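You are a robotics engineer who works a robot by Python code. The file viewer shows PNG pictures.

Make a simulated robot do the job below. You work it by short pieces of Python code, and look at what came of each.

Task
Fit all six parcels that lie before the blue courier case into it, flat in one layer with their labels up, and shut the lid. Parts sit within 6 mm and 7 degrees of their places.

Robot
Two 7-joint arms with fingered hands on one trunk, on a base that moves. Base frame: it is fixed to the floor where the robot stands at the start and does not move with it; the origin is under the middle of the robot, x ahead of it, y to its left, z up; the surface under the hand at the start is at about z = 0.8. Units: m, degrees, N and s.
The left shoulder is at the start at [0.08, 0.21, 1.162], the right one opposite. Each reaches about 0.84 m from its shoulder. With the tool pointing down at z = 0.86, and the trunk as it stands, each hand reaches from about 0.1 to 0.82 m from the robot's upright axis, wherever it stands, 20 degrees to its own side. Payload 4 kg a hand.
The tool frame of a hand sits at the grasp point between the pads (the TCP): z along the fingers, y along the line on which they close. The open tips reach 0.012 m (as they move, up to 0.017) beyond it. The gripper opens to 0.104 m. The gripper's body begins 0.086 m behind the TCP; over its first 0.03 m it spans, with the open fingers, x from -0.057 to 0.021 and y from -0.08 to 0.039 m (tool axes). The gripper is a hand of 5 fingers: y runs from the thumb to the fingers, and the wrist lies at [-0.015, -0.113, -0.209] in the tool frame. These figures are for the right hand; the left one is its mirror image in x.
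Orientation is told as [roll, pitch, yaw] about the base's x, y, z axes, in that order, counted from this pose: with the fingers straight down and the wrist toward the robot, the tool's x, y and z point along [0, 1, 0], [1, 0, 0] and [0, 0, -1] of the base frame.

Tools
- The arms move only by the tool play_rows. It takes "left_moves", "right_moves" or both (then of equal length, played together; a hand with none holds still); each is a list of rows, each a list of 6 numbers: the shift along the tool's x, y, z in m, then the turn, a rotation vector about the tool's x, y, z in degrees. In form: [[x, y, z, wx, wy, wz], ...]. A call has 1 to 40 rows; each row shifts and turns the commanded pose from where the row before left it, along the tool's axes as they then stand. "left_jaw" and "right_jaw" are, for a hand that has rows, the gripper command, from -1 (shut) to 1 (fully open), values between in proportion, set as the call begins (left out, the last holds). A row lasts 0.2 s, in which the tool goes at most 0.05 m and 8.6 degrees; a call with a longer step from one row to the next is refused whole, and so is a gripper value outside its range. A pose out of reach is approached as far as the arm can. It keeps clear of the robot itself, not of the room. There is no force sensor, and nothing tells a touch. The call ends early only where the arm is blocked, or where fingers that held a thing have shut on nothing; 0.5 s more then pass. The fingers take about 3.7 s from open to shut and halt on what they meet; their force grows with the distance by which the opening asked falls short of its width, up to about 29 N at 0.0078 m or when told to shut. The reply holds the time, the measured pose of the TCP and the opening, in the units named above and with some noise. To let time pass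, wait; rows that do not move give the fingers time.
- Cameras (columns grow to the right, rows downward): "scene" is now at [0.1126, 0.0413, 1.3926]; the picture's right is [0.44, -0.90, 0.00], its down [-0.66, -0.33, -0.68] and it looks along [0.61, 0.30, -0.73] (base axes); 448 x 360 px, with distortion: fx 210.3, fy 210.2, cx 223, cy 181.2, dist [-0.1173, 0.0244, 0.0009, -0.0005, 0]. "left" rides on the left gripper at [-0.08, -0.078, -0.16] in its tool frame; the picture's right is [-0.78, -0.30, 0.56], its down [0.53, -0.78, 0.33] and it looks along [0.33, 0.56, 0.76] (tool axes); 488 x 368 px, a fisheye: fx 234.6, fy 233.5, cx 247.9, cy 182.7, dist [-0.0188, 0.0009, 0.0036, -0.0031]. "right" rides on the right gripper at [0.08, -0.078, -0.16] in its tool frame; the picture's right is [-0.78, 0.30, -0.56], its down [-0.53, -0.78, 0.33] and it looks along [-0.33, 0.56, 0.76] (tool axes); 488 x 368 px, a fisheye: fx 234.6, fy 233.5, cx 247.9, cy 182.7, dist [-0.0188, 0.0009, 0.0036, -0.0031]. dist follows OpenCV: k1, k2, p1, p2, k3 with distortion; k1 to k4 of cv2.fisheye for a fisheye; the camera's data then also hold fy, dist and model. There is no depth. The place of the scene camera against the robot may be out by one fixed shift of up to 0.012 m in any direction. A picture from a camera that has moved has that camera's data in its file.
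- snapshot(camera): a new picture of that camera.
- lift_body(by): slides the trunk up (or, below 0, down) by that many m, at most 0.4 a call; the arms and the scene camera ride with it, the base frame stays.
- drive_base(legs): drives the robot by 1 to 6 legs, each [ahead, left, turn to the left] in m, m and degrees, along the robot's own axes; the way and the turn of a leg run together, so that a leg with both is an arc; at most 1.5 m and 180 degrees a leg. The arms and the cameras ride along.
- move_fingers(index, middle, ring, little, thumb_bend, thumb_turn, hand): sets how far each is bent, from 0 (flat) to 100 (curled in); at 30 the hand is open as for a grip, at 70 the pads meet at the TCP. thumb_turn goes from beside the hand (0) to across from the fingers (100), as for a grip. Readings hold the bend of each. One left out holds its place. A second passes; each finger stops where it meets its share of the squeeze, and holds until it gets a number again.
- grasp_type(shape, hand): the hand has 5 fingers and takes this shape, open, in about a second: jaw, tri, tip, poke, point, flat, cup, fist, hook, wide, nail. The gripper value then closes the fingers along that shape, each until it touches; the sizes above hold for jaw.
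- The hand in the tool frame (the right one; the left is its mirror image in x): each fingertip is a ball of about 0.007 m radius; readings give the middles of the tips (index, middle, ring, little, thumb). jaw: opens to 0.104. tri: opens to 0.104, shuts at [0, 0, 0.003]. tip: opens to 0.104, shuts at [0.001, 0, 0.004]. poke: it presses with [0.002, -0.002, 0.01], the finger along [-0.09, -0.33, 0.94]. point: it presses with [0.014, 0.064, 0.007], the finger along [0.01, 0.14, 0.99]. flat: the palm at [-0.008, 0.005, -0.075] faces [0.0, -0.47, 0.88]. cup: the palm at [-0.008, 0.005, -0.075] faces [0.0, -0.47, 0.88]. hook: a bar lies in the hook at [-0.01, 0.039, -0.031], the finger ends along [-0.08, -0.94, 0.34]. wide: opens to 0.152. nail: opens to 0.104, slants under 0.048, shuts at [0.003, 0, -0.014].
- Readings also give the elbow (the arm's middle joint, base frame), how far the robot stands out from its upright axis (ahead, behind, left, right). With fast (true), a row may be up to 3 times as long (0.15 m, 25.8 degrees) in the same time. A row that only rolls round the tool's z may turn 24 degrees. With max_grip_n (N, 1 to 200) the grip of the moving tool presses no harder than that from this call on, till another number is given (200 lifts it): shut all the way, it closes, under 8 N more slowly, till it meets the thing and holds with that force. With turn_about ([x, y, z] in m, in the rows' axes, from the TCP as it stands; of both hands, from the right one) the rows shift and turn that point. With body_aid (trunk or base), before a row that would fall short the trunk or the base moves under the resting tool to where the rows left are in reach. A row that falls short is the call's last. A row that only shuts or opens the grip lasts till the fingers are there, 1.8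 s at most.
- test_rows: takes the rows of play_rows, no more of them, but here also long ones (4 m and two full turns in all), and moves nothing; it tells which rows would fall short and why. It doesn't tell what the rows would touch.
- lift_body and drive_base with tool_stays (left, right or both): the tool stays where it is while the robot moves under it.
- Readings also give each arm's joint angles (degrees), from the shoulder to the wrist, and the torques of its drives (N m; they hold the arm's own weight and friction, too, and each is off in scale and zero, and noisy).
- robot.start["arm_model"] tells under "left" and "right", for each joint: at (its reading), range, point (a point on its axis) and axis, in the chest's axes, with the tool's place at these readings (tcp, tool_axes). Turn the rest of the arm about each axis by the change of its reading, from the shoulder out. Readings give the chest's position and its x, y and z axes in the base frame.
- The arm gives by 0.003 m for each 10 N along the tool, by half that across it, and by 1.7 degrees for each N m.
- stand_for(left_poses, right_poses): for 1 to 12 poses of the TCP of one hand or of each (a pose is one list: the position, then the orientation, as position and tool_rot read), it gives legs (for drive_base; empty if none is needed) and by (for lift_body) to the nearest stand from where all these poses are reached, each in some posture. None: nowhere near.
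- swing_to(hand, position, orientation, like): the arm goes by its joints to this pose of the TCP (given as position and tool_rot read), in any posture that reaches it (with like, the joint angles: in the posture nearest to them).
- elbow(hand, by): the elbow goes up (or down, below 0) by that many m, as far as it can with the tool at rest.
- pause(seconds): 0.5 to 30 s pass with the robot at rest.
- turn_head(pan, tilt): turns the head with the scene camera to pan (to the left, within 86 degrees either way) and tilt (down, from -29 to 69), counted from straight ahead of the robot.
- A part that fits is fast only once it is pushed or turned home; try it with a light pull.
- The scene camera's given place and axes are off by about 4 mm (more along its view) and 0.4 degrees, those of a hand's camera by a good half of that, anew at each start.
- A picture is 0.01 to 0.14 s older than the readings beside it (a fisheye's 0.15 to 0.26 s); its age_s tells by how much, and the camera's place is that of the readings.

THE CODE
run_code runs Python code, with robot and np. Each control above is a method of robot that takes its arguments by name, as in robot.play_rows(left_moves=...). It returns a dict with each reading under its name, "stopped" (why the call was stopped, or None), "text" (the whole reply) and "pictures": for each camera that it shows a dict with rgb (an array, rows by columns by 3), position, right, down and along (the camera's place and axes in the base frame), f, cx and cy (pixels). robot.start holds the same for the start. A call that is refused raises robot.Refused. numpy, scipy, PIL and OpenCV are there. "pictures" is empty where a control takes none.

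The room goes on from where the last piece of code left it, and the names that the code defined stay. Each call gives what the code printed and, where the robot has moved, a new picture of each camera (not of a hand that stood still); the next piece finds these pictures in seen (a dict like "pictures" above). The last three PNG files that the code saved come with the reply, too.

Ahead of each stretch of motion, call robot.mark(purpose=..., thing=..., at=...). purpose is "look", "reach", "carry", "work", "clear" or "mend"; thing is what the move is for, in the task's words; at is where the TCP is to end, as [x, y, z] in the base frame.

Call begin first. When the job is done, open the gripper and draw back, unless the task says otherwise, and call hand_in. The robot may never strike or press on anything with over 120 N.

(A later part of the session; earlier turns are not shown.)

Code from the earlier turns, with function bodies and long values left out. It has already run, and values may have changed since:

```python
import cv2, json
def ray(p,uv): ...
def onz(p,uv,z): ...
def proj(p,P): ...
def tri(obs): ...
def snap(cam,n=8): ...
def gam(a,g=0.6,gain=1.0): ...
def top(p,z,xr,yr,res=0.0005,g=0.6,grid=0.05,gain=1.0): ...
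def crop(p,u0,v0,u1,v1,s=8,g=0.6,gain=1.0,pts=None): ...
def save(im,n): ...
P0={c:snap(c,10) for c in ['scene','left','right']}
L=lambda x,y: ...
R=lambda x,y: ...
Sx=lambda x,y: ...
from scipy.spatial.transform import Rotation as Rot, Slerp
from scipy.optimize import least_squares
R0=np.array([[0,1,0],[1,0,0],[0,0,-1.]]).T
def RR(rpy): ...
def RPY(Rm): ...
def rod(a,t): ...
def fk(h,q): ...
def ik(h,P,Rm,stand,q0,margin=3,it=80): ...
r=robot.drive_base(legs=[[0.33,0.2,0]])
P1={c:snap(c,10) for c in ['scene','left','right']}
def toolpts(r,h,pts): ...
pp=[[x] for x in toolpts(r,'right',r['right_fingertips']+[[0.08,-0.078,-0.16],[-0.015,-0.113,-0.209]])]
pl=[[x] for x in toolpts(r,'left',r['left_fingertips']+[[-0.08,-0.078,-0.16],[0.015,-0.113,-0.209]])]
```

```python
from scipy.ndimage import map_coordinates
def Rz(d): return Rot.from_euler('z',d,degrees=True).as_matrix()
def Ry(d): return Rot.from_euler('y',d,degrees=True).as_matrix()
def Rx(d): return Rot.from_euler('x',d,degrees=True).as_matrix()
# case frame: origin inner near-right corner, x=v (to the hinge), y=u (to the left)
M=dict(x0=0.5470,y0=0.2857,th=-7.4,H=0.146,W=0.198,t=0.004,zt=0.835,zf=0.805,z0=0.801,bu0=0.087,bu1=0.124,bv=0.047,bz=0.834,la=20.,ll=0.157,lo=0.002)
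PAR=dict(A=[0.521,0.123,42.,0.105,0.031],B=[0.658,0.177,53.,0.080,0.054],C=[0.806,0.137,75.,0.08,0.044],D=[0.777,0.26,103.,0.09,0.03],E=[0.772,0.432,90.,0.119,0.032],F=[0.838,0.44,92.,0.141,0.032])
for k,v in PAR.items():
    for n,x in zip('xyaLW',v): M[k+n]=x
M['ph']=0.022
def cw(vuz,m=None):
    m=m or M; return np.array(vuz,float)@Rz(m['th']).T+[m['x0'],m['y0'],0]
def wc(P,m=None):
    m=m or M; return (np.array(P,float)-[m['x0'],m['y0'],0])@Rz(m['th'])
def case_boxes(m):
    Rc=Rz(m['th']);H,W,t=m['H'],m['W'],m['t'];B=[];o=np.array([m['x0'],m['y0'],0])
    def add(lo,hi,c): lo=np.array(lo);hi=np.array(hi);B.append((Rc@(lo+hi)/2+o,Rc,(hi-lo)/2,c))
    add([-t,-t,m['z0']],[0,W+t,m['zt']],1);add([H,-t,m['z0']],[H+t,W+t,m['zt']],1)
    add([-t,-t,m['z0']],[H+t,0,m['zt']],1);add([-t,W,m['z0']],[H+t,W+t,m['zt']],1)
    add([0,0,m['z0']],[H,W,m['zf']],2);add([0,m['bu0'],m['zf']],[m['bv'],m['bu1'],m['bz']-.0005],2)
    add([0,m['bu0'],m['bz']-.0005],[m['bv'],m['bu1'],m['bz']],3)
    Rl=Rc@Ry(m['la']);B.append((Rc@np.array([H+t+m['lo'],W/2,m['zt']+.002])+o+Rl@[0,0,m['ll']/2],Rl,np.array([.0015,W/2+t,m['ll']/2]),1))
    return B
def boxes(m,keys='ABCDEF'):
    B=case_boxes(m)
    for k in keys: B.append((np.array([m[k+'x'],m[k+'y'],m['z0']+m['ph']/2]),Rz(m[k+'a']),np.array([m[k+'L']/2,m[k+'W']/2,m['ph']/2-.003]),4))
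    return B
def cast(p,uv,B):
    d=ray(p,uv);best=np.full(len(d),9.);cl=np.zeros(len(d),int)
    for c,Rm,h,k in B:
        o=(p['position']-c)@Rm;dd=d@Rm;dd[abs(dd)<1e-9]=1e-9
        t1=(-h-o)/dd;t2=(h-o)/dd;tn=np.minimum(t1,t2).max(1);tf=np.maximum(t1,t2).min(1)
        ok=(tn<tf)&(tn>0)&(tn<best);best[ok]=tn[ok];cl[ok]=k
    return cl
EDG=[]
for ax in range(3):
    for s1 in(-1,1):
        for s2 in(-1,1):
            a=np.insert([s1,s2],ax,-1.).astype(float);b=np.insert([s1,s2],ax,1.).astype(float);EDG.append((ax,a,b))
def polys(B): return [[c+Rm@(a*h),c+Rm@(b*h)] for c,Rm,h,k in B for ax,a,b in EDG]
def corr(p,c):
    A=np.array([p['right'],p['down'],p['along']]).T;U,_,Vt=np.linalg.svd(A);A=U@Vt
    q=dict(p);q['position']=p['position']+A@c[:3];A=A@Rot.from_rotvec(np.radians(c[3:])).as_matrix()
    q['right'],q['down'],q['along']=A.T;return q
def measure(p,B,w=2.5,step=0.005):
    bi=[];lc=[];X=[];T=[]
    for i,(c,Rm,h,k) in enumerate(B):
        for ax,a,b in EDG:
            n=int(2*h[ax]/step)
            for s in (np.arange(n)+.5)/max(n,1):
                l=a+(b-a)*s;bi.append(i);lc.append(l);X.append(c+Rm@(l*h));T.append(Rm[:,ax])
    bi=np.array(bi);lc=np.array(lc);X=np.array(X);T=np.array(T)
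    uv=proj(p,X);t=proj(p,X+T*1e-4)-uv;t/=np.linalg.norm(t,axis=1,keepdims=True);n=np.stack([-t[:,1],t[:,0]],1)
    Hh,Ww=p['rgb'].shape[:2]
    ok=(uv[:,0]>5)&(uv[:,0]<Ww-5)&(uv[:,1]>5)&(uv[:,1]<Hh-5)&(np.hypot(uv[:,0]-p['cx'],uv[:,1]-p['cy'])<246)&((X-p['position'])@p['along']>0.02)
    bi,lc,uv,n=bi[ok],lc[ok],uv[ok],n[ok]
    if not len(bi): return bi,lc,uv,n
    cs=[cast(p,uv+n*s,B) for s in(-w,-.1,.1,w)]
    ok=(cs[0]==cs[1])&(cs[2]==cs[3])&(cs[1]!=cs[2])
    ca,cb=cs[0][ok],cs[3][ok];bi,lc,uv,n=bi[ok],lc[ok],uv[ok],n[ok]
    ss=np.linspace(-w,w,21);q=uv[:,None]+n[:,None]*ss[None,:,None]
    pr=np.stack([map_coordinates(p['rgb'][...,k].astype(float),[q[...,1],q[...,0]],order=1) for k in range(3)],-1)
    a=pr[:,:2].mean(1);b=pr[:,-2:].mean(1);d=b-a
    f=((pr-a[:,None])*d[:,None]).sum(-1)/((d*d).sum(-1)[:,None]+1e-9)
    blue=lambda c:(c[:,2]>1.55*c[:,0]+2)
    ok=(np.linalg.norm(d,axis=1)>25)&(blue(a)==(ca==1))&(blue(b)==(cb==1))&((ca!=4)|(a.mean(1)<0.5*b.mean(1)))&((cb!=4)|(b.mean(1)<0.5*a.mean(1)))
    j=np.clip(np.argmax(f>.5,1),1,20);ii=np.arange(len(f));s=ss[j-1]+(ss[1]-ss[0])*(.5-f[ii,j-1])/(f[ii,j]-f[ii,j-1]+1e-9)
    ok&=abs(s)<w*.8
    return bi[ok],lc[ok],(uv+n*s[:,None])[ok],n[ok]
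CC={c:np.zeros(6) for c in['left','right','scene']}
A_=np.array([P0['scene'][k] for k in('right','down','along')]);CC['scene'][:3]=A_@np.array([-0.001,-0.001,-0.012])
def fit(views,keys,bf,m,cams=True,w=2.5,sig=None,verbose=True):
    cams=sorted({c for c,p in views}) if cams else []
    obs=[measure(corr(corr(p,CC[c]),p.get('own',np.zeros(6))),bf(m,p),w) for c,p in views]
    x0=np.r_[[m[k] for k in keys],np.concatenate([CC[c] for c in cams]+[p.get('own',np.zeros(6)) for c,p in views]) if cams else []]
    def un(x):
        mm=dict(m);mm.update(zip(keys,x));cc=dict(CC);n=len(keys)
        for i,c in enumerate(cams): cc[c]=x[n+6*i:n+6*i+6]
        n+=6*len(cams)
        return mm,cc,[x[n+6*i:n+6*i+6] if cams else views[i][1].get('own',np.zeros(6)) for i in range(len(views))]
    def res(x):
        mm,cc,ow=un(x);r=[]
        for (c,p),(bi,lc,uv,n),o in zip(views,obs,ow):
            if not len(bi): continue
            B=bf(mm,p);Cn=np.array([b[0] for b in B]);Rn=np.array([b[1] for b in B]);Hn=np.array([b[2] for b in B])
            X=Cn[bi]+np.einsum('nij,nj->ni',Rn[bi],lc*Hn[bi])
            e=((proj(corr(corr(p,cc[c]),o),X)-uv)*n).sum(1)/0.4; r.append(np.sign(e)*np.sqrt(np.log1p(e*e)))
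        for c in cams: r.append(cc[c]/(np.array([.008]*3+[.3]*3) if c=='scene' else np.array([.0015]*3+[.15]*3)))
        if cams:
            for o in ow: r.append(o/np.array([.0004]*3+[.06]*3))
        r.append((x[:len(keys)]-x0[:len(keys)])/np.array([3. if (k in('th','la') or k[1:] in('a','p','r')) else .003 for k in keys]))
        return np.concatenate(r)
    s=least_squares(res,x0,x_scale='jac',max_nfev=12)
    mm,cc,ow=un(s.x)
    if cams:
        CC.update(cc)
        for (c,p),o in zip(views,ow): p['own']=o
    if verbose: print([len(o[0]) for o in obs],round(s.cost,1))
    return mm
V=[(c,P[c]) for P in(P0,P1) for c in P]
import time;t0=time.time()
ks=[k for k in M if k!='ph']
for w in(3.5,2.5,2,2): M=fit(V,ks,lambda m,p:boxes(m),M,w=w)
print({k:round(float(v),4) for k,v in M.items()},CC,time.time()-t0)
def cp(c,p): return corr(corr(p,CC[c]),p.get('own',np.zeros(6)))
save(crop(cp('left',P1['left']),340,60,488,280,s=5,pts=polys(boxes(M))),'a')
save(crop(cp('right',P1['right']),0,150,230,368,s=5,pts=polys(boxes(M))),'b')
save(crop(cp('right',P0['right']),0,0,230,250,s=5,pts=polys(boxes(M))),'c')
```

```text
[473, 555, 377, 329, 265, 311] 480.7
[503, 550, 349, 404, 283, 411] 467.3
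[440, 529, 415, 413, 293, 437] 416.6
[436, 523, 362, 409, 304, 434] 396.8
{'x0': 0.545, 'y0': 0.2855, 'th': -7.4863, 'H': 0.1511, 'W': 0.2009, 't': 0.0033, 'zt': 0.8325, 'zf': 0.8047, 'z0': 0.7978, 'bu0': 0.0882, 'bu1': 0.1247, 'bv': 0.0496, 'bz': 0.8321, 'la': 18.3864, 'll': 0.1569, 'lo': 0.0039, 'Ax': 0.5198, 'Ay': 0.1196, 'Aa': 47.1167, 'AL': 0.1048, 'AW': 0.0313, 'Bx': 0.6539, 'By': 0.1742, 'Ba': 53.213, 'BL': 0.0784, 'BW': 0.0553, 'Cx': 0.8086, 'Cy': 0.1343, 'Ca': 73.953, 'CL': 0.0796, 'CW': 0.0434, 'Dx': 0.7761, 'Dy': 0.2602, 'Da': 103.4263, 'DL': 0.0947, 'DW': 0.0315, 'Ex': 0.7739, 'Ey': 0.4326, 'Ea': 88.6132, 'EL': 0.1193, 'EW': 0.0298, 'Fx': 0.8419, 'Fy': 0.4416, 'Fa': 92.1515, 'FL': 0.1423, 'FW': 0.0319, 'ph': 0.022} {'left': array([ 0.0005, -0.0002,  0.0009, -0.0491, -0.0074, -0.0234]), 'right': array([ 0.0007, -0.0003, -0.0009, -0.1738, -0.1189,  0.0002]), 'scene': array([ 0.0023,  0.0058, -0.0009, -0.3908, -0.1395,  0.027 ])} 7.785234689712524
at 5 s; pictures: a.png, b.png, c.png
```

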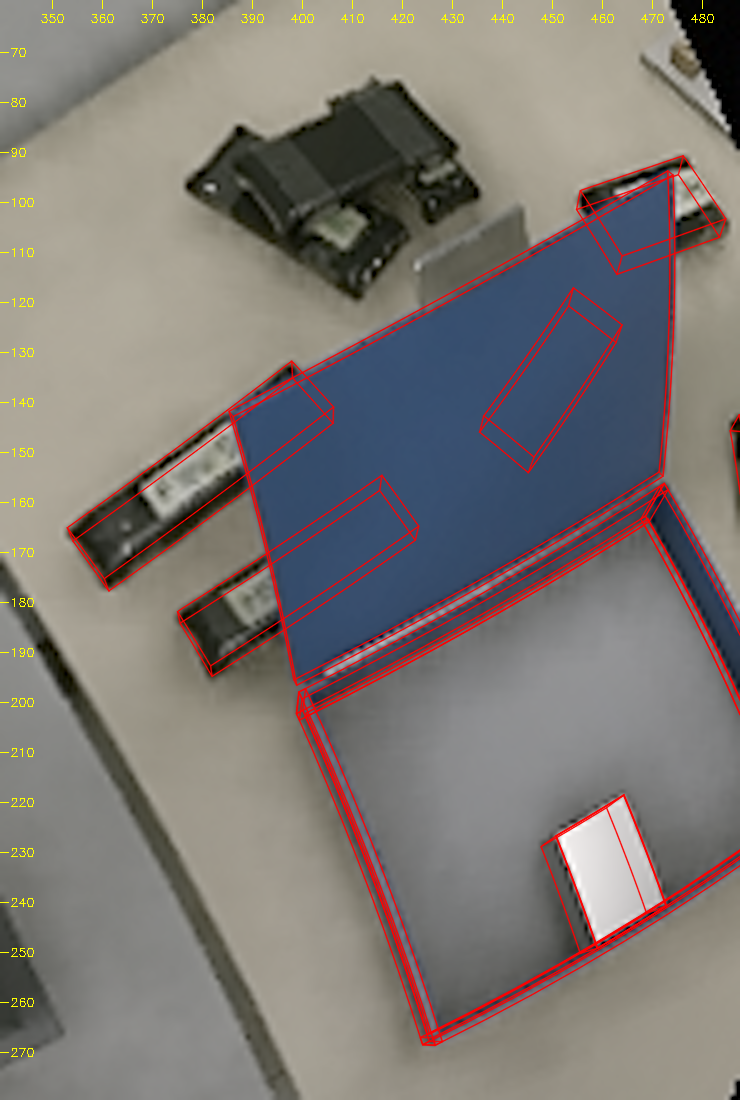

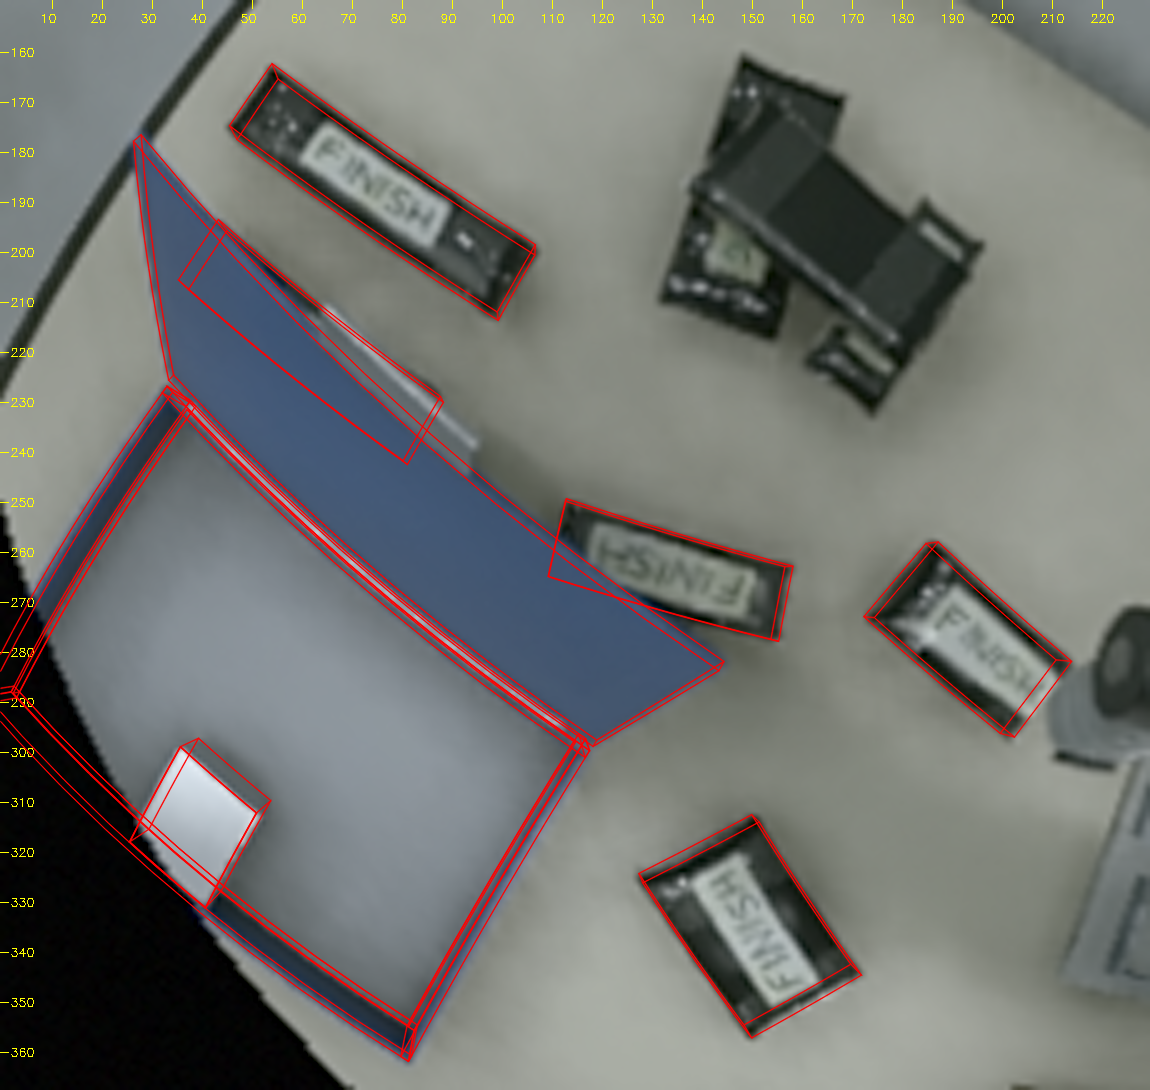

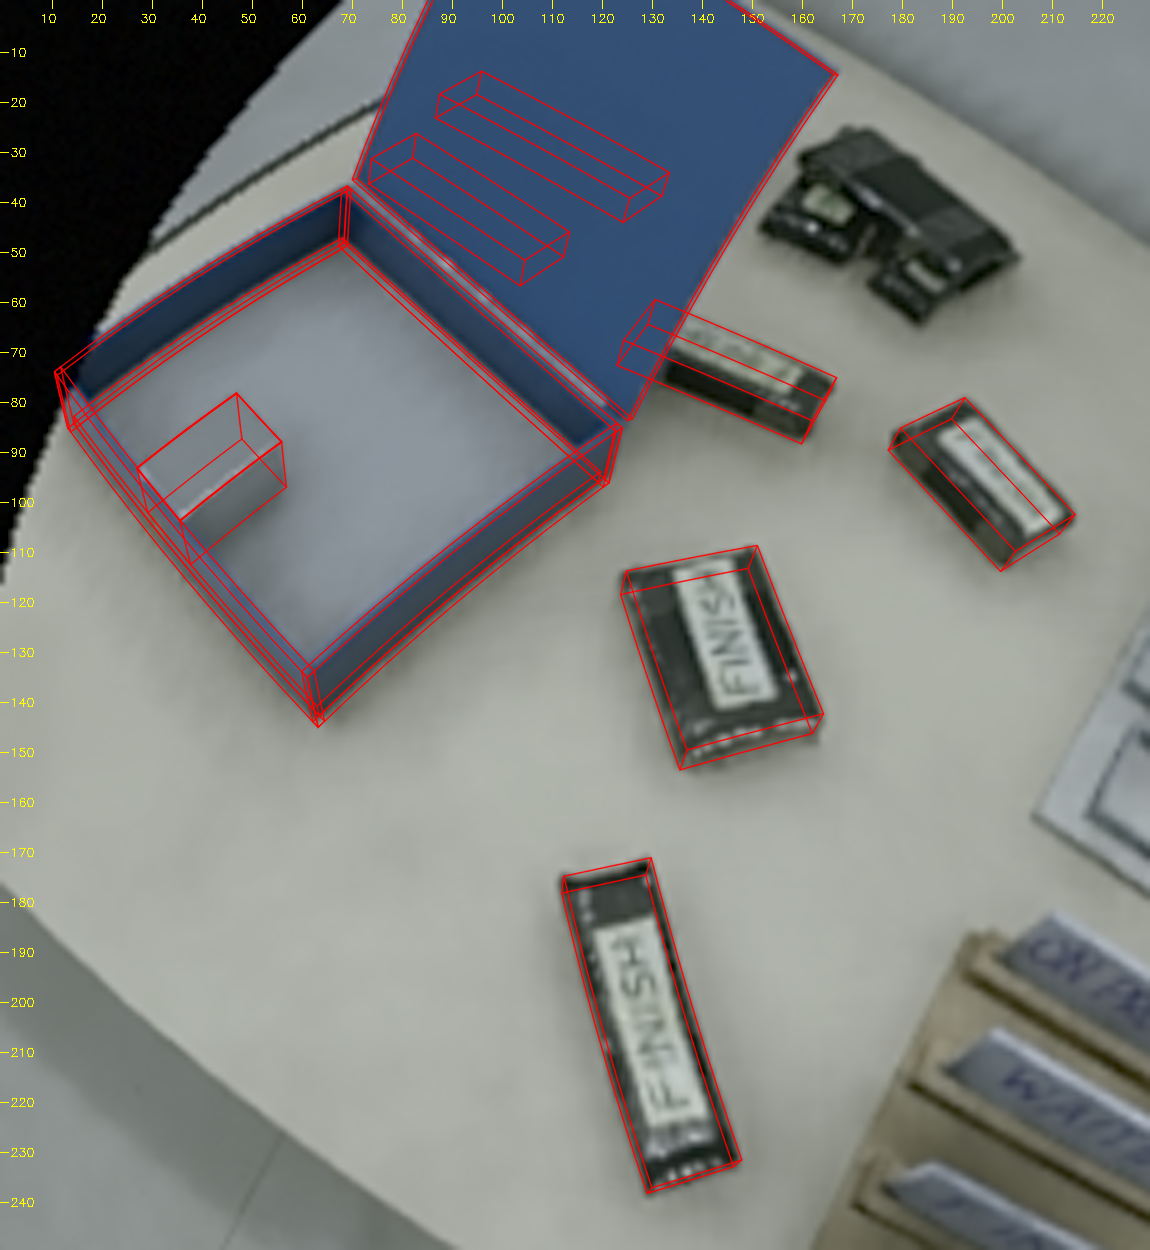

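```python
def toolray(p,r,h,uv,x):
    Rm=RR(r[h+'_tool_rot']);o=(p['position']-r[h+'_position'])@Rm;d=ray(p,uv)[0]@Rm
    return o+d*(x-o[0])/d[0]
for n,uv,x in [('tip',(255.5,170),0.006),('DIP',(257.5,163),0.0145),('PIP',(270,159),0.018),('MCP',(312,155),0.02),('thtip',(217,293),0),('thIP',(223,281),0.008),('th2',(258,270),0.0),('th3',(285,245),0.0),('thbase',(320,232),0.0)]:
    print(n,toolray(P1['right'],r,'right',uv,x))
# label heights from all views, by the white rectangles
def lab_corners(p,k,z=0.822):
    c=np.array([M[k+'x'],M[k+'y'],z]);Rm=Rz(M[k+'a']);res=.0004
    a=np.arange(-M[k+'L']/2,M[k+'L']/2,res);b=np.arange(-M[k+'W']/2,M[k+'W']/2,res)
    Bq,Aq=np.meshgrid(b,a,indexing='ij');X=c+np.stack([Aq,Bq,0*Aq],-1)@Rm.T
    uv=proj(p,X).astype(np.float32).reshape(Aq.shape+(2,))
    return cv2.remap(p['rgb'].astype(np.float32),uv[...,0],uv[...,1],cv2.INTER_CUBIC).mean(-1)
for k,(va,vb) in dict(A=(('left',P0['left']),('right',P0['right'])),B=(('right',P1['right']),('right',P0['right'])),C=(('right',P1['right']),('right',P0['right']))).items():
    out=[]
    for z in np.arange(0.812,0.832,0.001):
        a=lab_corners(cp(*va),k,z);b=lab_corners(cp(*vb),k,z);h,w=a.shape;sl=(slice(h//2-32,h//2+32),slice(w//2-80,w//2+80))
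        out.append((round(np.corrcoef(a[sl].ravel(),b[sl].ravel())[0,1],3),round(z,3)))
    print(k,max(out))
# table height from the board corner and edges
ims=[top(cp(c,p),0.80,(0.64,0.76),(-0.06,0.08),res=0.0003,grid=0.02) for c,p in [('left',P0['left']),('right',P0['right']),('right',P1['right'])]]
save(np.hstack(ims),'a')
```

```text
tip [0.006  0.0619 0.0039]
DIP [ 0.0145  0.0551 -0.0136]
PIP [ 0.018   0.0421 -0.0405]
MCP [ 0.02    0.0157 -0.0901]
thtip [ 0.     -0.0574  0.0028]
thIP [ 0.008  -0.05   -0.0156]
th2 [ 0.     -0.0389 -0.04  ]
th3 [ 0.     -0.0239 -0.0595]
thbase [ 0.     -0.0207 -0.0852]
A (np.float64(0.818), np.float64(0.82))
B (np.float64(0.866), np.float64(0.821))
C (np.float64(0.89), np.float64(0.824))
at 5 s; pictures: a.png
```

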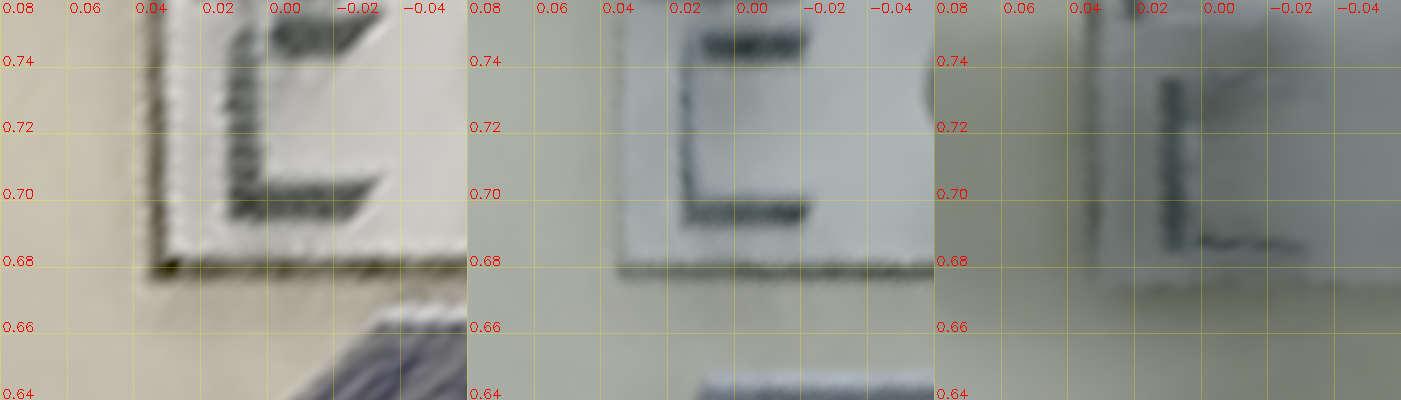

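```python
ST=r
def state(n=3):
    global ST
    rs=[robot.snapshot(camera='scene') for i in range(n)]
    if 'left_position' not in rs[-1]: return ST
    s=dict(rs[-1])
    for h in('left','right'):
        for k in('_position','_tool_rot','_fingertips'): s[h+k]=np.mean([x[h+k] for x in rs],0)
    ST=s;return s
def pose(h): return np.array(ST[h+'_position'],float),RR(ST[h+'_tool_rot'])
def path(start,wps,sm=1.5):
    # wps: (pos,R,speed fraction); returns poses each 0.2 s, corners rounded, ends eased
    ps=[start[0]]+[np.array(w[0],float) for w in wps];Rs=Rot.from_matrix([start[1]]+[w[1] for w in wps]);T=[0]
    for i,w in enumerate(wps):
        T.append(T[-1]+max(np.linalg.norm(ps[i+1]-ps[i])/0.046,np.degrees((Rs[i].inv()*Rs[i+1]).magnitude())/8.2,1e-3)/w[2])
    T=np.array(T);n=int(np.ceil(T[-1]+sm));sl=Slerp(T,Rs);out=[]
    for t in np.linspace(-sm/2,T[-1]+sm/2,n+1)[1:]:
        tt=np.clip(t+np.linspace(-sm/2,sm/2,15),0,T[-1])
        out.append((np.array([np.interp(tt,T,np.array(ps)[:,k]).mean() for k in range(3)]),sl(tt).mean().as_matrix()))
    return out
def rows(start,poses):
    o=[];p,Rm=start
    for p2,R2 in poses:
        o.append([float(x) for x in np.r_[Rm.T@(p2-p),np.degrees(Rot.from_matrix(Rm.T@R2).as_rotvec())]]);p,Rm=p2,R2
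    return o
def jaw(w): return float(np.clip(2*w/0.104-1,-1,1))
def show(h):
    print(ST['stopped'],'t',ST['clock'],h,np.array(ST[h+'_position']),np.array(ST[h+'_tool_rot']),'w',ST[h+'_grip_width'],'bend',ST[h+'_bend'],'\n q',ST[h+'_joint angles'],'elbow',ST[h+'_elbow'],'chest',ST['chest position'],'\n tips',np.round(np.array(ST[h+'_fingertips']),4).tolist())
def go(h,wps,w=None,sm=1.5,quiet=False,**kw):
    global ST
    s=pose(h);rw=rows(s,path(s,wps,sm));a={h+'_moves':rw}
    if w is not None:a[h+'_jaw']=jaw(w)
    ST=robot.play_rows(**a,**kw)
    if not quiet or ST['stopped']: show(h)
    return ST['stopped']
def grip(h,w,n=1,**kw):
    global ST
    ST=robot.play_rows(**{h+'_moves':[[0]*6]*n,h+'_jaw':jaw(w)},**kw);show(h)
def test(h,wps):
    s=pose(h);print(robot.test_rows(**{h+'_moves':rows(s,[(np.array(w[0],float),w[1]) for w in wps])})['text'])
robot.mark(purpose="reach",thing="longest parcel, behind the lid",at=[0.840,0.485,0.823])
ST=robot.grasp_type(shape='tri',hand='left');show('left')
print(robot.snapshot(camera='scene').keys())
p=snap('left',4);q=snap('scene',4)
save(np.hstack([crop(p,100,110,320,330,s=4),crop(q,50,75,160,185,s=8)]),'a')
```

```text
None t 5.6 left [0.6919 0.6379 1.1675] [-0.2  0.2  0.2] w 0.1022 bend [31.0, 30.0, 94.0, 93.0, 30.0, 97.0] 
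 q [80.1, 62.6, -28.9, 109.3, 68.2, -115.4, -0.3] elbow [0.4454, 0.6667, 1.1095] chest [0.3333, 0.2018, 1.2607] 
 tips [[-0.0078, 0.0578, 0.0032], [0.0087, 0.0582, 0.0041], [0.0251, -0.007, -0.0531], [0.0368, -0.0086, -0.0571], [-0.0003, -0.0605, 0.0021]]
dict_keys(['stopped', 'text', 'taken', 'pictures'])
at 6 s; pictures: scene, a.png
```

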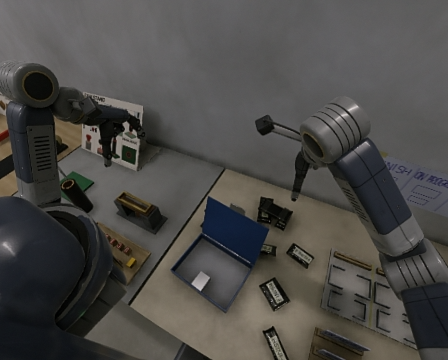

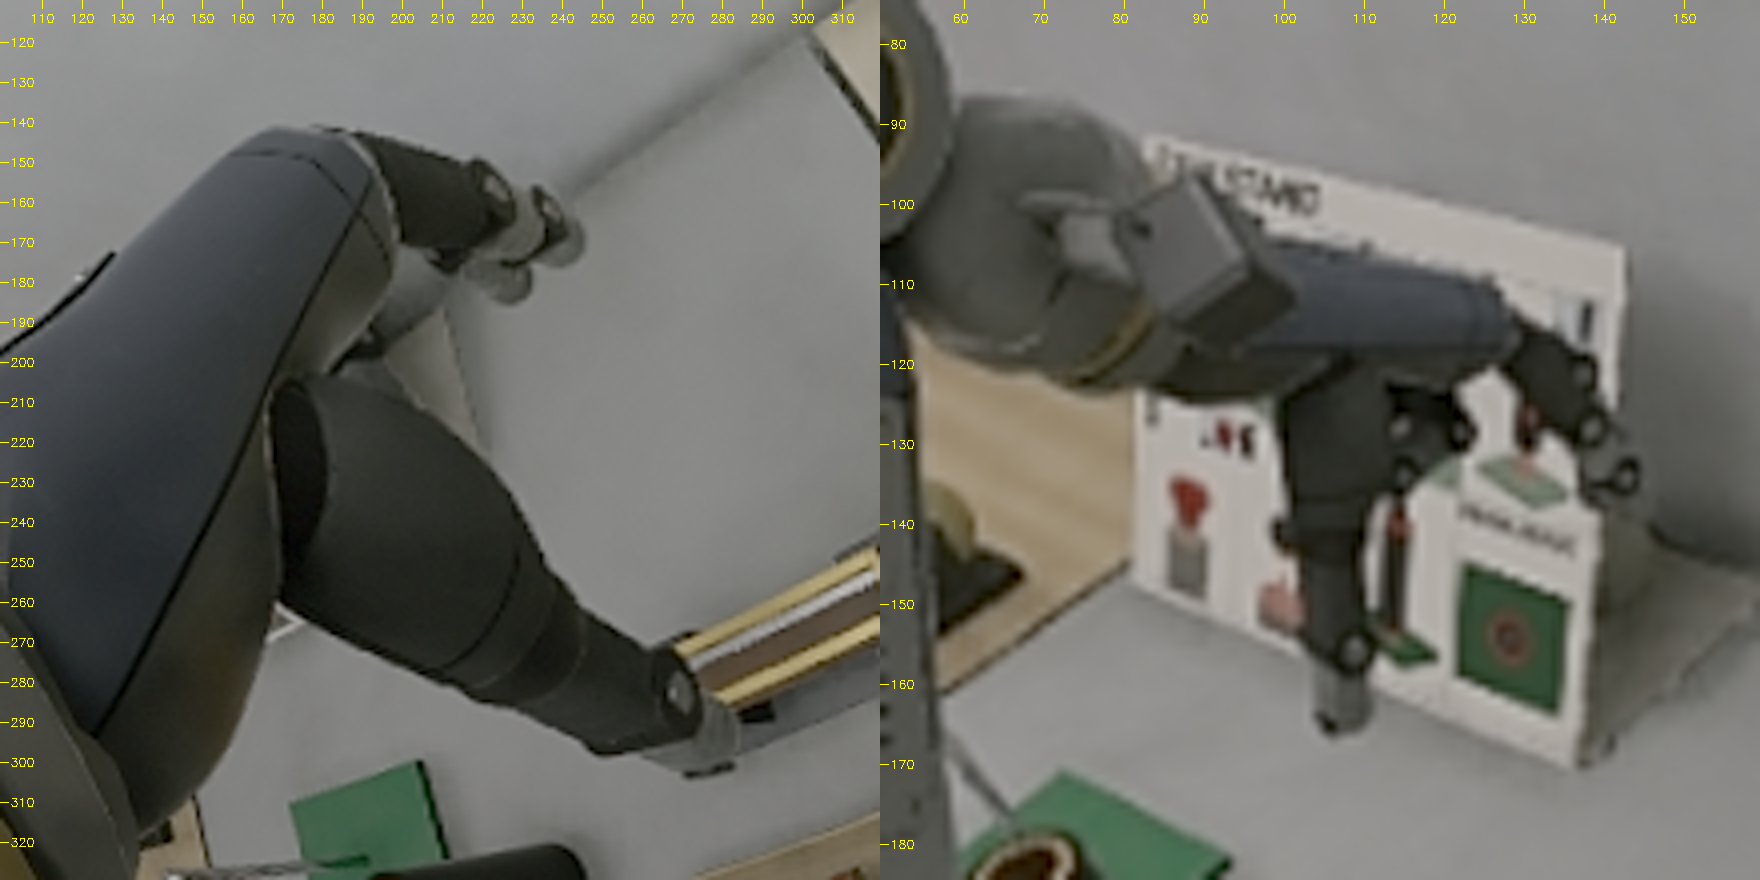

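```python
def seg(a,b,r0,r1,n=6): return np.c_[np.linspace(a,b,n),np.linspace(r0,r1,n)]
def handmodel(h,w):
    yt=w/2+0.007;zf=-0.088+np.sqrt(0.1**2-(yt-0.018)**2)-0.002;zt=-0.085+np.sqrt(0.096**2-(yt-0.02)**2)-0.001
    d={}
    d['tips']=np.array([[.008,yt,zf,.007],[-.0087,yt,zf,.007],[0,-yt,zt,.0075]])
    d['fingers']=np.r_[seg([.008,yt+.001,zf-.018],[.012,.02,-.088],.0085,.012,8),seg([-.0087,yt+.001,zf-.018],[-.009,.026,-.088],.0085,.012,8)]
    d['thumb']=seg([0,-yt+(yt-.02)*.2,zt-.019],[0,-.02,-.08],.009,.018,8)
    d['curled']=np.r_[seg([-.029,.02,-.085],[-.028,.022,-.035],.011,.01),seg([-.028,.022,-.035],[-.026,-.004,-.026],.01,.009),seg([-.047,.012,-.088],[-.044,.018,-.042],.011,.01),seg([-.044,.018,-.042],[-.04,-.005,-.033],.01,.009)]
    d['palm']=np.concatenate([seg([x,.018,-.092],[-.015+(x+.017)*.5,-.05,-.125],.017,.022,7) for x in(.005,-.017,-.04)])
    d['wrist']=np.r_[seg([-.015,-.065,-.145],[-.015,-.09,-.18],.036,.036,3),[[-.015,-.113,-.209,.055]]]
    d['cam']=np.r_[[[.084,-.085,-.169,.021]],seg([.015,-.068,-.15],[.08,-.08,-.162],.004,.004,8),seg([.015,-.08,-.17],[.088,-.092,-.178],.004,.004,8)]
    if h=='left':
        for k in d:d[k][:,0]*=-1
    return d
def sdbox(X,b):
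    q=abs((X-b[0])@b[1])-b[2];return np.linalg.norm(np.maximum(q,0),axis=1)+np.minimum(q.max(1),0)
ZT=0.7995;PH=0.023;INC=set()
def pbox(k): return (np.array([M[k+'x'],M[k+'y'],(M['zf'] if k in INC else ZT)+PH/2]),Rz(M[k+'a']),np.array([M[k+'L']/2,M[k+'W']/2,PH/2]),4)
def world(skip=''):
    B=case_boxes(M);W_=dict(near=B[0],far=B[1],rwall=B[2],lwall=B[3],floor=B[4],block=B[5],lid=B[7])
    l=B[7];W_['tab']=(l[0]+l[1]@[0,0,M['ll']/2+.01],l[1],np.array([.003,.027,.012]))
    W_['table']=(np.array([.75,.3,ZT-.02]),np.eye(3),np.array([.33,1,.02]))
    W_['pile']=(np.array([.93,.275,.825]),np.eye(3),np.array([.06,.07,.025]))
    W_['press']=(np.array([.69,.72,.85]),np.eye(3),np.array([.04,.1,.05]))
    W_['cards']=(np.array([.535,-.03,.835]),np.eye(3),np.array([.085,.068,.035]))
    for k in 'ABCDEF':
        if k not in skip: W_[k]=pbox(k)
    return W_
def clear(h,poses,w,skip='',held=None,th=0.012):
    hm=handmodel(h,w);W_=world(skip);o={}
    if held is not None:
        c,Rm,hs=held;g=np.concatenate([np.linspace(a,b,15) for ax,a,b in EDG]);hm['held']=np.c_[c+(g*hs)@Rm.T,np.zeros(len(g))]
    for n,s in hm.items():
        X=np.concatenate([p[0]+s[:,:3]@p[1].T for p in poses]);rr=np.tile(s[:,3],len(poses))
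        for k,b in W_.items():
            d=(sdbox(X,b)-rr).min()
            if d<th:o[n+'-'+k]=round(float(d*1000),1)
    return o
def graspat(k,ang,s,lean,zc,tipz=0.010):
    # ang: hand yaw; s: shift along the hand's left; lean>0 leans the hand to its left
    Rm=Rz(ang)@Rx(-lean)@R0;c=np.array([M[k+'x'],M[k+'y'],zc])+Rz(ang)@[0,s,0]
    return c-Rm@[0,0,tipz],Rm
for k,h,sg in(('F','left',1),('E','left',1),('D','right',-1)):
  for s in ((0.03,0.04,0.05) if k!='D' else (0.01,0.025)):
    for lean in((18,23,28) if k!='D' else (5,12,18)):
        g=graspat(k,M[k+'a']-90,sg*s,sg*lean,0.8135)
        print(k,s,lean,clear(h,[g],0.046,k,th=0.02))
ps=np.array([robot.snapshot(camera='left')['pictures']['left']['position'] for i in range(6)]);print(ps)
```

```text
F 0.03 18 {'tips-table': 5.0, 'tips-E': 13.5, 'thumb-E': 15.6, 'cam-lid': 9.9}
F 0.03 23 {'tips-table': 4.3, 'tips-E': 13.5, 'fingers-table': 19.3, 'thumb-E': 15.3, 'cam-lid': 12.7}
F 0.03 28 {'tips-table': 3.6, 'tips-E': 13.5, 'fingers-table': 17.9, 'thumb-E': 14.9, 'cam-lid': 17.2}
F 0.04 18 {'tips-table': 5.0, 'tips-E': 12.9, 'thumb-E': 15.0, 'cam-lid': 10.8}
F 0.04 23 {'tips-table': 4.3, 'tips-E': 12.9, 'fingers-table': 19.3, 'thumb-E': 14.7, 'cam-lid': 14.4}
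F 0.04 28 {'tips-table': 3.6, 'tips-E': 12.9, 'fingers-table': 17.9, 'thumb-E': 14.4}
F 0.05 18 {'tips-table': 5.0, 'tips-E': 12.3, 'thumb-E': 15.0, 'cam-lid': 11.8}
F 0.05 23 {'tips-table': 4.3, 'tips-E': 12.3, 'fingers-table': 19.3, 'thumb-E': 15.1, 'cam-lid': 18.6}
F 0.05 28 {'tips-table': 3.6, 'tips-E': 12.3, 'fingers-table': 17.9, 'thumb-E': 15.3}
E 0.03 18 {'tips-far': 12.9, 'tips-lwall': 12.9, 'tips-floor': 18.0, 'tips-lid': 17.6, 'tips-table': 5.0, 'tips-F': 13.0, 'fingers-F': 11.1, 'thumb-far': 13.2, 'thumb-lwall': 13.2, 'thumb-lid': 4.0, 'palm-lid': 15.8}
E 0.03 23 {'tips-far': 12.9, 'tips-lwall': 12.9, 'tips-floor': 18.0, 'tips-lid': 17.6, 'tips-table': 4.3, 'tips-F': 13.0, 'fingers-table': 19.3, 'fingers-F': 10.7, 'thumb-far': 13.4, 'thumb-lwall': 13.4, 'thumb-lid': 6.7}
E 0.03 28 {'tips-far': 12.9, 'tips-lwall': 12.9, 'tips-floor': 18.0, 'tips-lid': 17.6, 'tips-table': 3.6, 'tips-F': 13.0, 'fingers-table': 17.9, 'fingers-F': 10.3, 'thumb-far': 13.7, 'thumb-lwall': 13.7, 'thumb-lid': 8.5}
E 0.04 18 {'tips-far': 13.5, 'tips-lwall': 13.5, 'tips-floor': 19.6, 'tips-lid': 18.3, 'tips-table': 5.0, 'tips-F': 12.4, 'fingers-F': 10.5, 'thumb-far': 16.2, 'thumb-lwall': 16.2, 'thumb-lid': 11.5}
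E 0.04 23 {'tips-far': 13.5, 'tips-lwall': 13.5, 'tips-floor': 19.6, 'tips-lid': 18.4, 'tips-table': 4.3, 'tips-F': 12.4, 'fingers-table': 19.3, 'fingers-F': 10.1, 'thumb-far': 17.0, 'thumb-lwall': 17.0, 'thumb-lid': 13.0}
E 0.04 28 {'tips-far': 13.6, 'tips-lwall': 13.6, 'tips-floor': 19.6, 'tips-lid': 18.4, 'tips-table': 3.6, 'tips-F': 12.4, 'fingers-table': 17.9, 'fingers-F': 9.7, 'thumb-far': 17.8, 'thumb-lwall': 17.8, 'thumb-lid': 14.2}
E 0.05 18 {'tips-far': 18.3, 'tips-lwall': 18.3, 'tips-table': 5.0, 'tips-F': 11.7, 'fingers-F': 9.9, 'thumb-lid': 19.1}
E 0.05 23 {'tips-far': 18.3, 'tips-lwall': 18.3, 'tips-table': 4.3, 'tips-F': 11.8, 'fingers-table': 19.3, 'fingers-F': 9.5}
E 0.05 28 {'tips-far': 18.3, 'tips-lwall': 18.3, 'tips-table': 3.6, 'tips-F': 11.8, 'fingers-table': 17.9, 'fingers-F': 9.1}
D 0.01 5 {'tips-table': 7.0, 'palm-lid': 7.8, 'wrist-lid': 16.7}
D 0.01 12 {'tips-table': 5.9}
D 0.01 18 {'tips-table': 5.0}
D 0.025 5 {'tips-table': 7.0}
D 0.025 12 {'tips-table': 5.9, 'curled-C': 19.4}
D 0.025 18 {'tips-table': 5.0, 'curled-C': 13.2}
[[0.6151 0.557  1.3265]
 [0.6151 0.557  1.3265]
 [0.6151 0.557  1.3265]
 [0.6151 0.557  1.3265]
 [0.6151 0.557  1.3265]
 [0.6151 0.557  1.3265]]
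at 6 s; pictures: none, as the robot has not moved
```

```python
gF=graspat('F',M['Fa']-90,0.045,20,0.8135)
pre=(gF[0]+[0,0.008,0.045],gF[1])
wp=[(gF[0]+[-0.005,0.05,0.13],gF[1],0.8),(pre[0],pre[1],0.6)]
print(gF[0],RPY(gF[1]),clear('left',path(pose('left'),wp),0.08,th=0.03))
Rp=Rz(90+M['th'])@Rx(-10)@R0
test('left',wp+[(gF[0],gF[1]),(gF[0]+[0,0.1,0.1],gF[1]),([0.68,0.57,0.93],Rz(60)@Rx(-15)@R0),(cw([0.03,0.182,0.9]),Rp),(cw([0.03,0.182,0.85]),Rp)])
def cubepolys(p,s=0.013,d=0.013):
    A=np.array([p['right'],p['down'],p['along']]).T
    return polys([(p['position']-d*p['along'],A,np.array([s,s,s*0.85]),0)])
sc=cp('scene',P1['scene'])
save(np.hstack([crop(sc,60,80,120,140,s=10,pts=cubepolys(P1['left'])),crop(sc,240,100,300,160,s=10,pts=cubepolys(P1['right']))]),'a')
a=robot.snapshot(camera='left')['pictures']['left']['rgb'];b=robot.snapshot(camera='left')['pictures']['left']['rgb'];print(np.std(a.astype(float)-b))
```

```text
[0.8401 0.49   0.8229] [-20.       0.       2.1515] {}
left hand would fall short: row 6 (row 6: the arm would meet the robot's body; short by 0.012 m and 2.0 degrees; another posture of the arm reaches the last pose; with body_aid the robot looks for a place from which the rows are in reach)
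left fingertips at the last pose, as now bent (base frame): [[0.615, 0.517, 0.849], [0.598, 0.521, 0.845], [0.564, 0.458, 0.898], [0.552, 0.458, 0.9], [0.591, 0.401, 0.848]]
1.6804287608886888
at 6 s; pictures: scene, a.png
```

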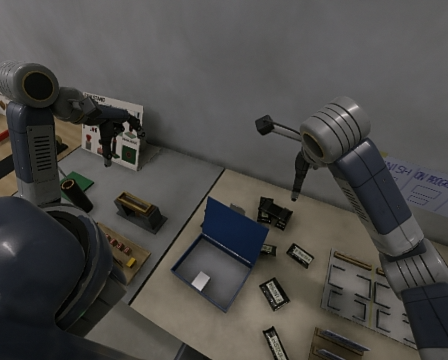

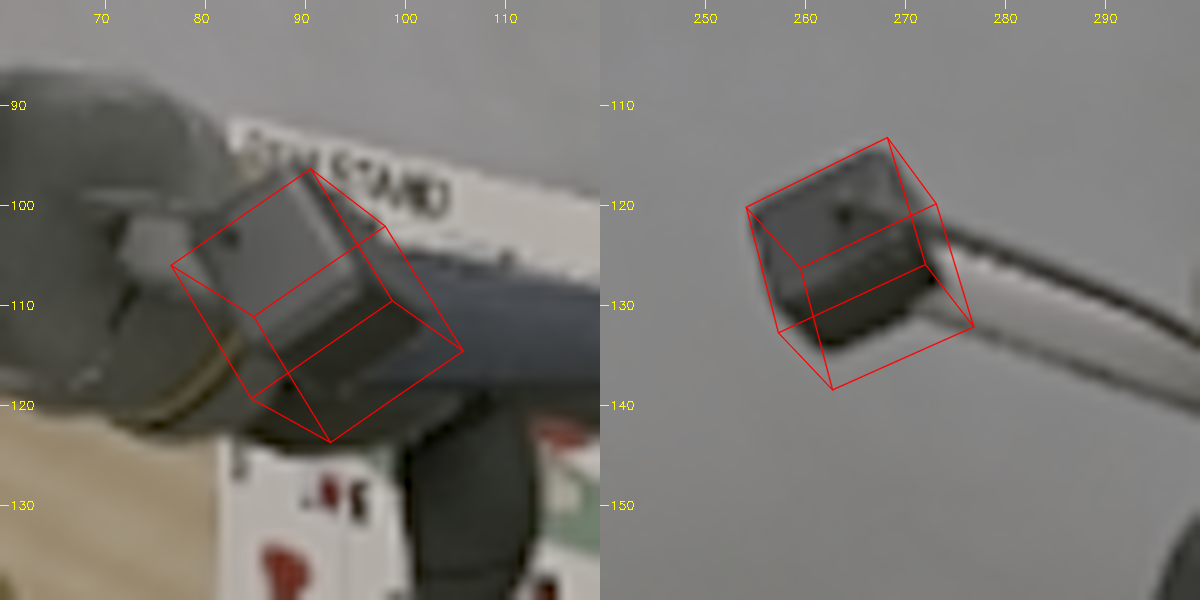

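```python
_hm=handmodel
def handmodel(h,w):
    d=_hm(h,w);d['cam'][0]=[.085*(1 if h=='right' else -1),-.087,-.172,.0175];return d
for lean in(12,15,18): print(lean,clear('left',[graspat('F',M['Fa']-90,0.045,lean,0.8135)],0.046,'F',th=0.025))
gF=graspat('F',M['Fa']-90,0.045,17,0.8135)
wp=[(gF[0]+[-0.005,0.05,0.13],gF[1],0.8),(gF[0]+[0,0.008,0.045],gF[1],0.6)]
for ln,pt in((7,0),(0,0),(7,-10)):
    Rp=Rz(90+M['th'])@Ry(pt)@Rx(-ln)@R0
    test('left',wp+[(gF[0],gF[1]),(gF[0]+[0,0.1,0.06],gF[1]),([0.68,0.57,0.88],Rz(60)@Rx(-10)@R0),(cw([0.03,0.182,0.875]),Rp),(cw([0.03,0.182,0.85]),Rp)])
```

```text
12 {'tips-table': 5.9, 'tips-E': 12.6, 'fingers-table': 22.0, 'thumb-table': 24.1, 'thumb-E': 15.1, 'cam-lid': 8.5}
15 {'tips-table': 5.4, 'tips-E': 12.6, 'fingers-table': 21.3, 'thumb-table': 23.9, 'thumb-E': 14.9, 'cam-lid': 12.1}
18 {'tips-table': 5.0, 'tips-E': 12.6, 'fingers-table': 20.6, 'thumb-table': 23.6, 'thumb-E': 14.7, 'cam-lid': 16.7}
every row is in reach
left fingertips at the last pose, as now bent (base frame): [[0.614, 0.517, 0.848], [0.598, 0.52, 0.845], [0.567, 0.458, 0.9], [0.554, 0.458, 0.902], [0.591, 0.401, 0.848]]
every row is in reach
left fingertips at the last pose, as now bent (base frame): [[0.614, 0.517, 0.847], [0.597, 0.521, 0.846], [0.573, 0.457, 0.903], [0.561, 0.457, 0.907], [0.591, 0.401, 0.848]]
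left hand would fall short: row 6 (row 6: the arm would meet the robot's body; short by 0.01 m and 2.0 degrees; another posture of the arm reaches the last pose; with body_aid the robot looks for a place from which the rows are in reach)
left fingertips at the last pose, as now bent (base frame): [[0.614, 0.517, 0.858], [0.598, 0.521, 0.855], [0.566, 0.45, 0.898], [0.553, 0.449, 0.9], [0.591, 0.403, 0.838]]
at 6 s; pictures: scene
```

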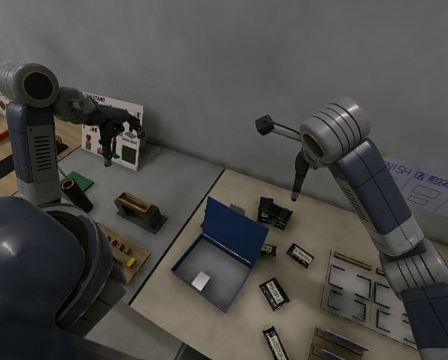

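```python
robot.mark(purpose="reach",thing="longest parcel, behind the lid",at=[float(x) for x in gF[0]])
go('left',wp,w=0.048)
pl=snap('left',8);pr=snap('right',4)
V.append(('left',pl))
save(crop(cp('left',pl),150,40,488,368,s=3,pts=polys(boxes(M))),'a')
save(crop(cp('left',pl),200,130,360,290,s=6),'b')
save(top(cp('left',pl),0.815,(0.72,0.9),(0.33,0.55),res=0.00025,grid=0.02),'c')
```

```text
None t 9.3 left [0.8409 0.4967 0.8693] [-17.1   0.    2. ] w 0.0475 bend [52.0, 51.0, 95.0, 96.0, 52.0, 100.0] 
 q [71.0, 26.4, -60.9, 88.9, 42.4, -65.6, -2.7] elbow [0.4289, 0.533, 0.9892] chest [0.3341, 0.2013, 1.2621] 
 tips [[-0.0094, 0.0301, 0.0041], [0.0087, 0.0315, 0.0043], [0.0248, -0.0073, -0.0544], [0.0375, -0.0078, -0.0614], [-0.0004, -0.0308, 0.0028]]
at 9 s; pictures: scene, left, a.png, b.png, c.png
```

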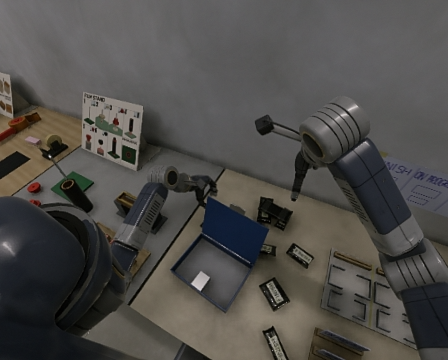

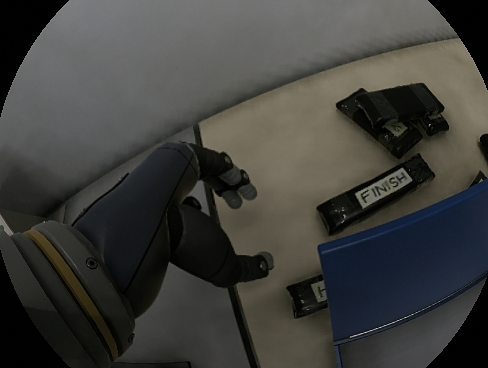

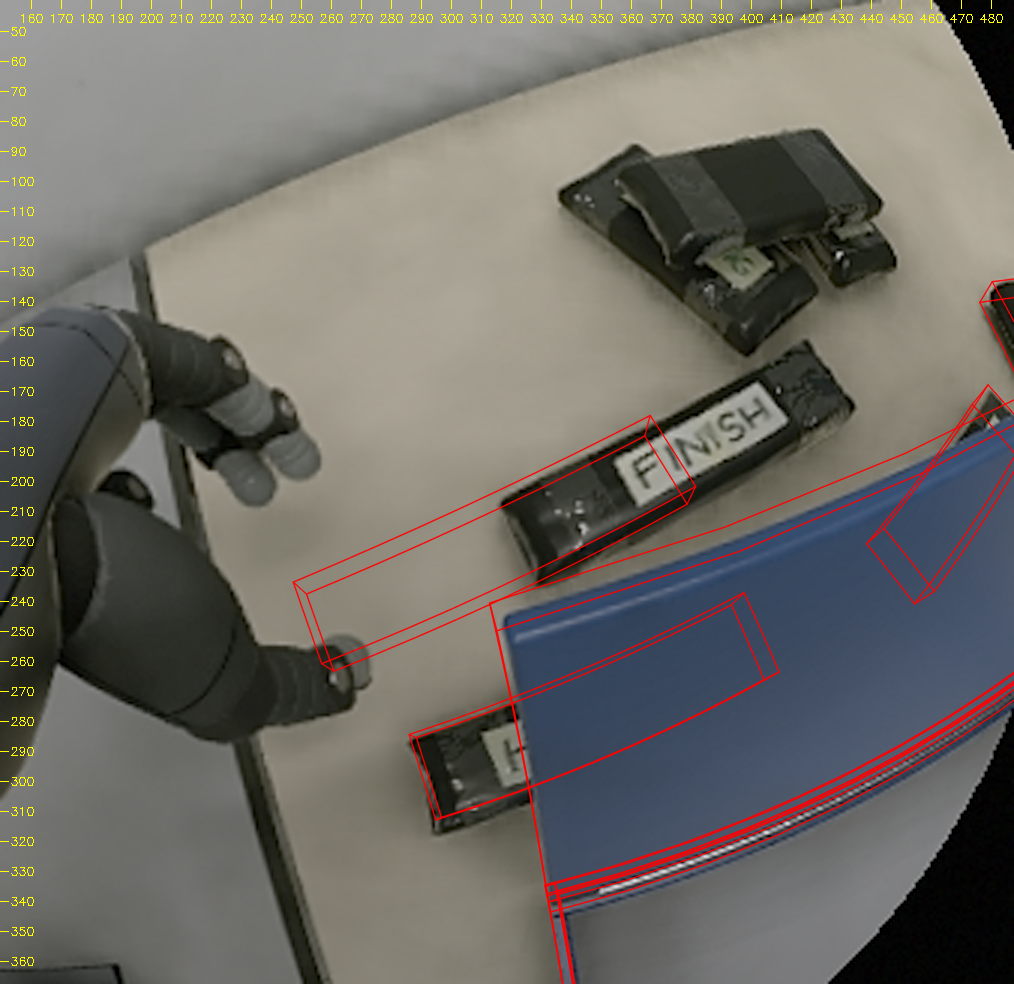

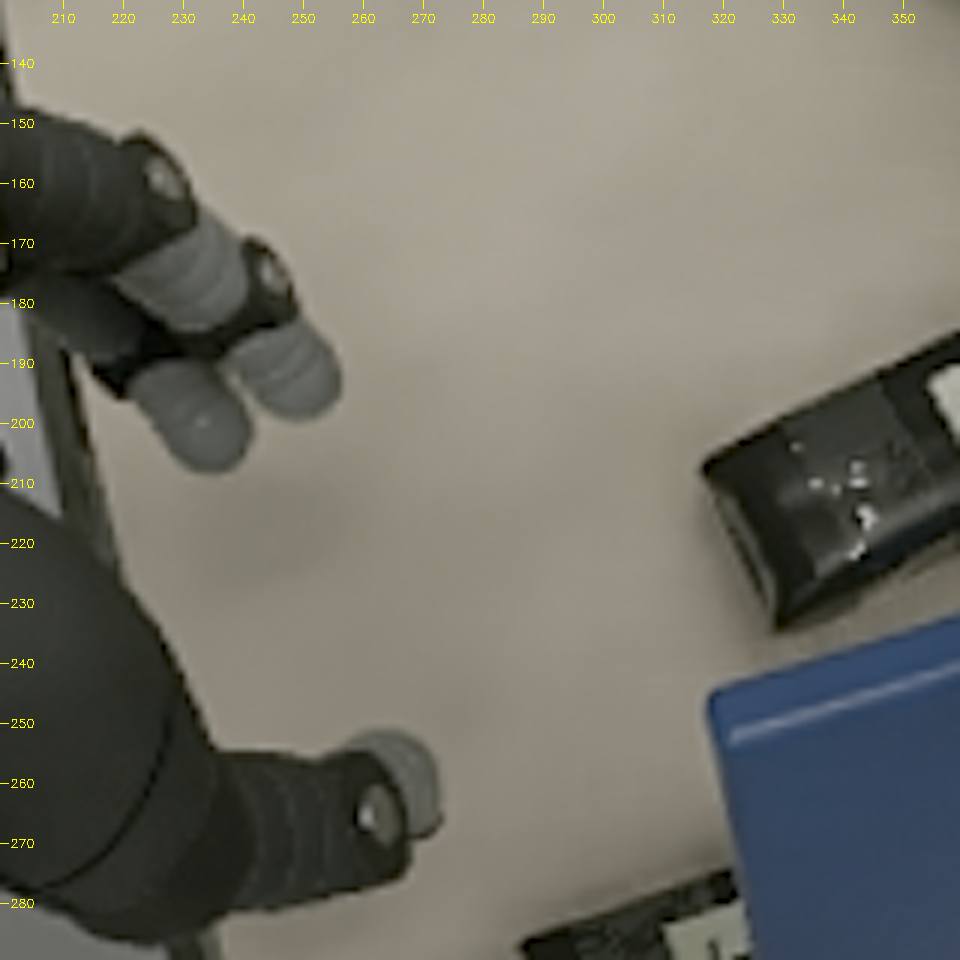

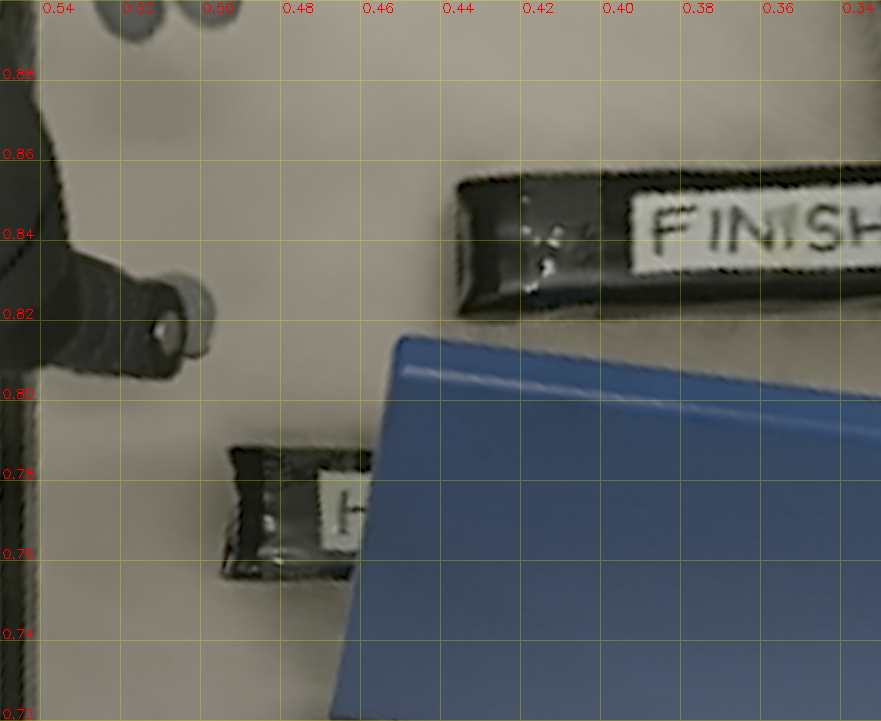

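```python
V.pop()
P2={c:snap(c,8) for c in ['scene','left','right']}
save(top(cp('right',P2['right']),0.815,(0.5,1.0),(0.03,0.6),res=0.0005),'a')
save(crop(cp('scene',P2['scene']),140,160,330,360,s=5,pts=polys(boxes(M))),'b')
save(top(cp('left',P2['left']),0.815,(0.72,0.98),(0.2,0.55),res=0.0003,grid=0.02),'c')
```

```text
at 9 s; pictures: a.png, b.png, c.png
```

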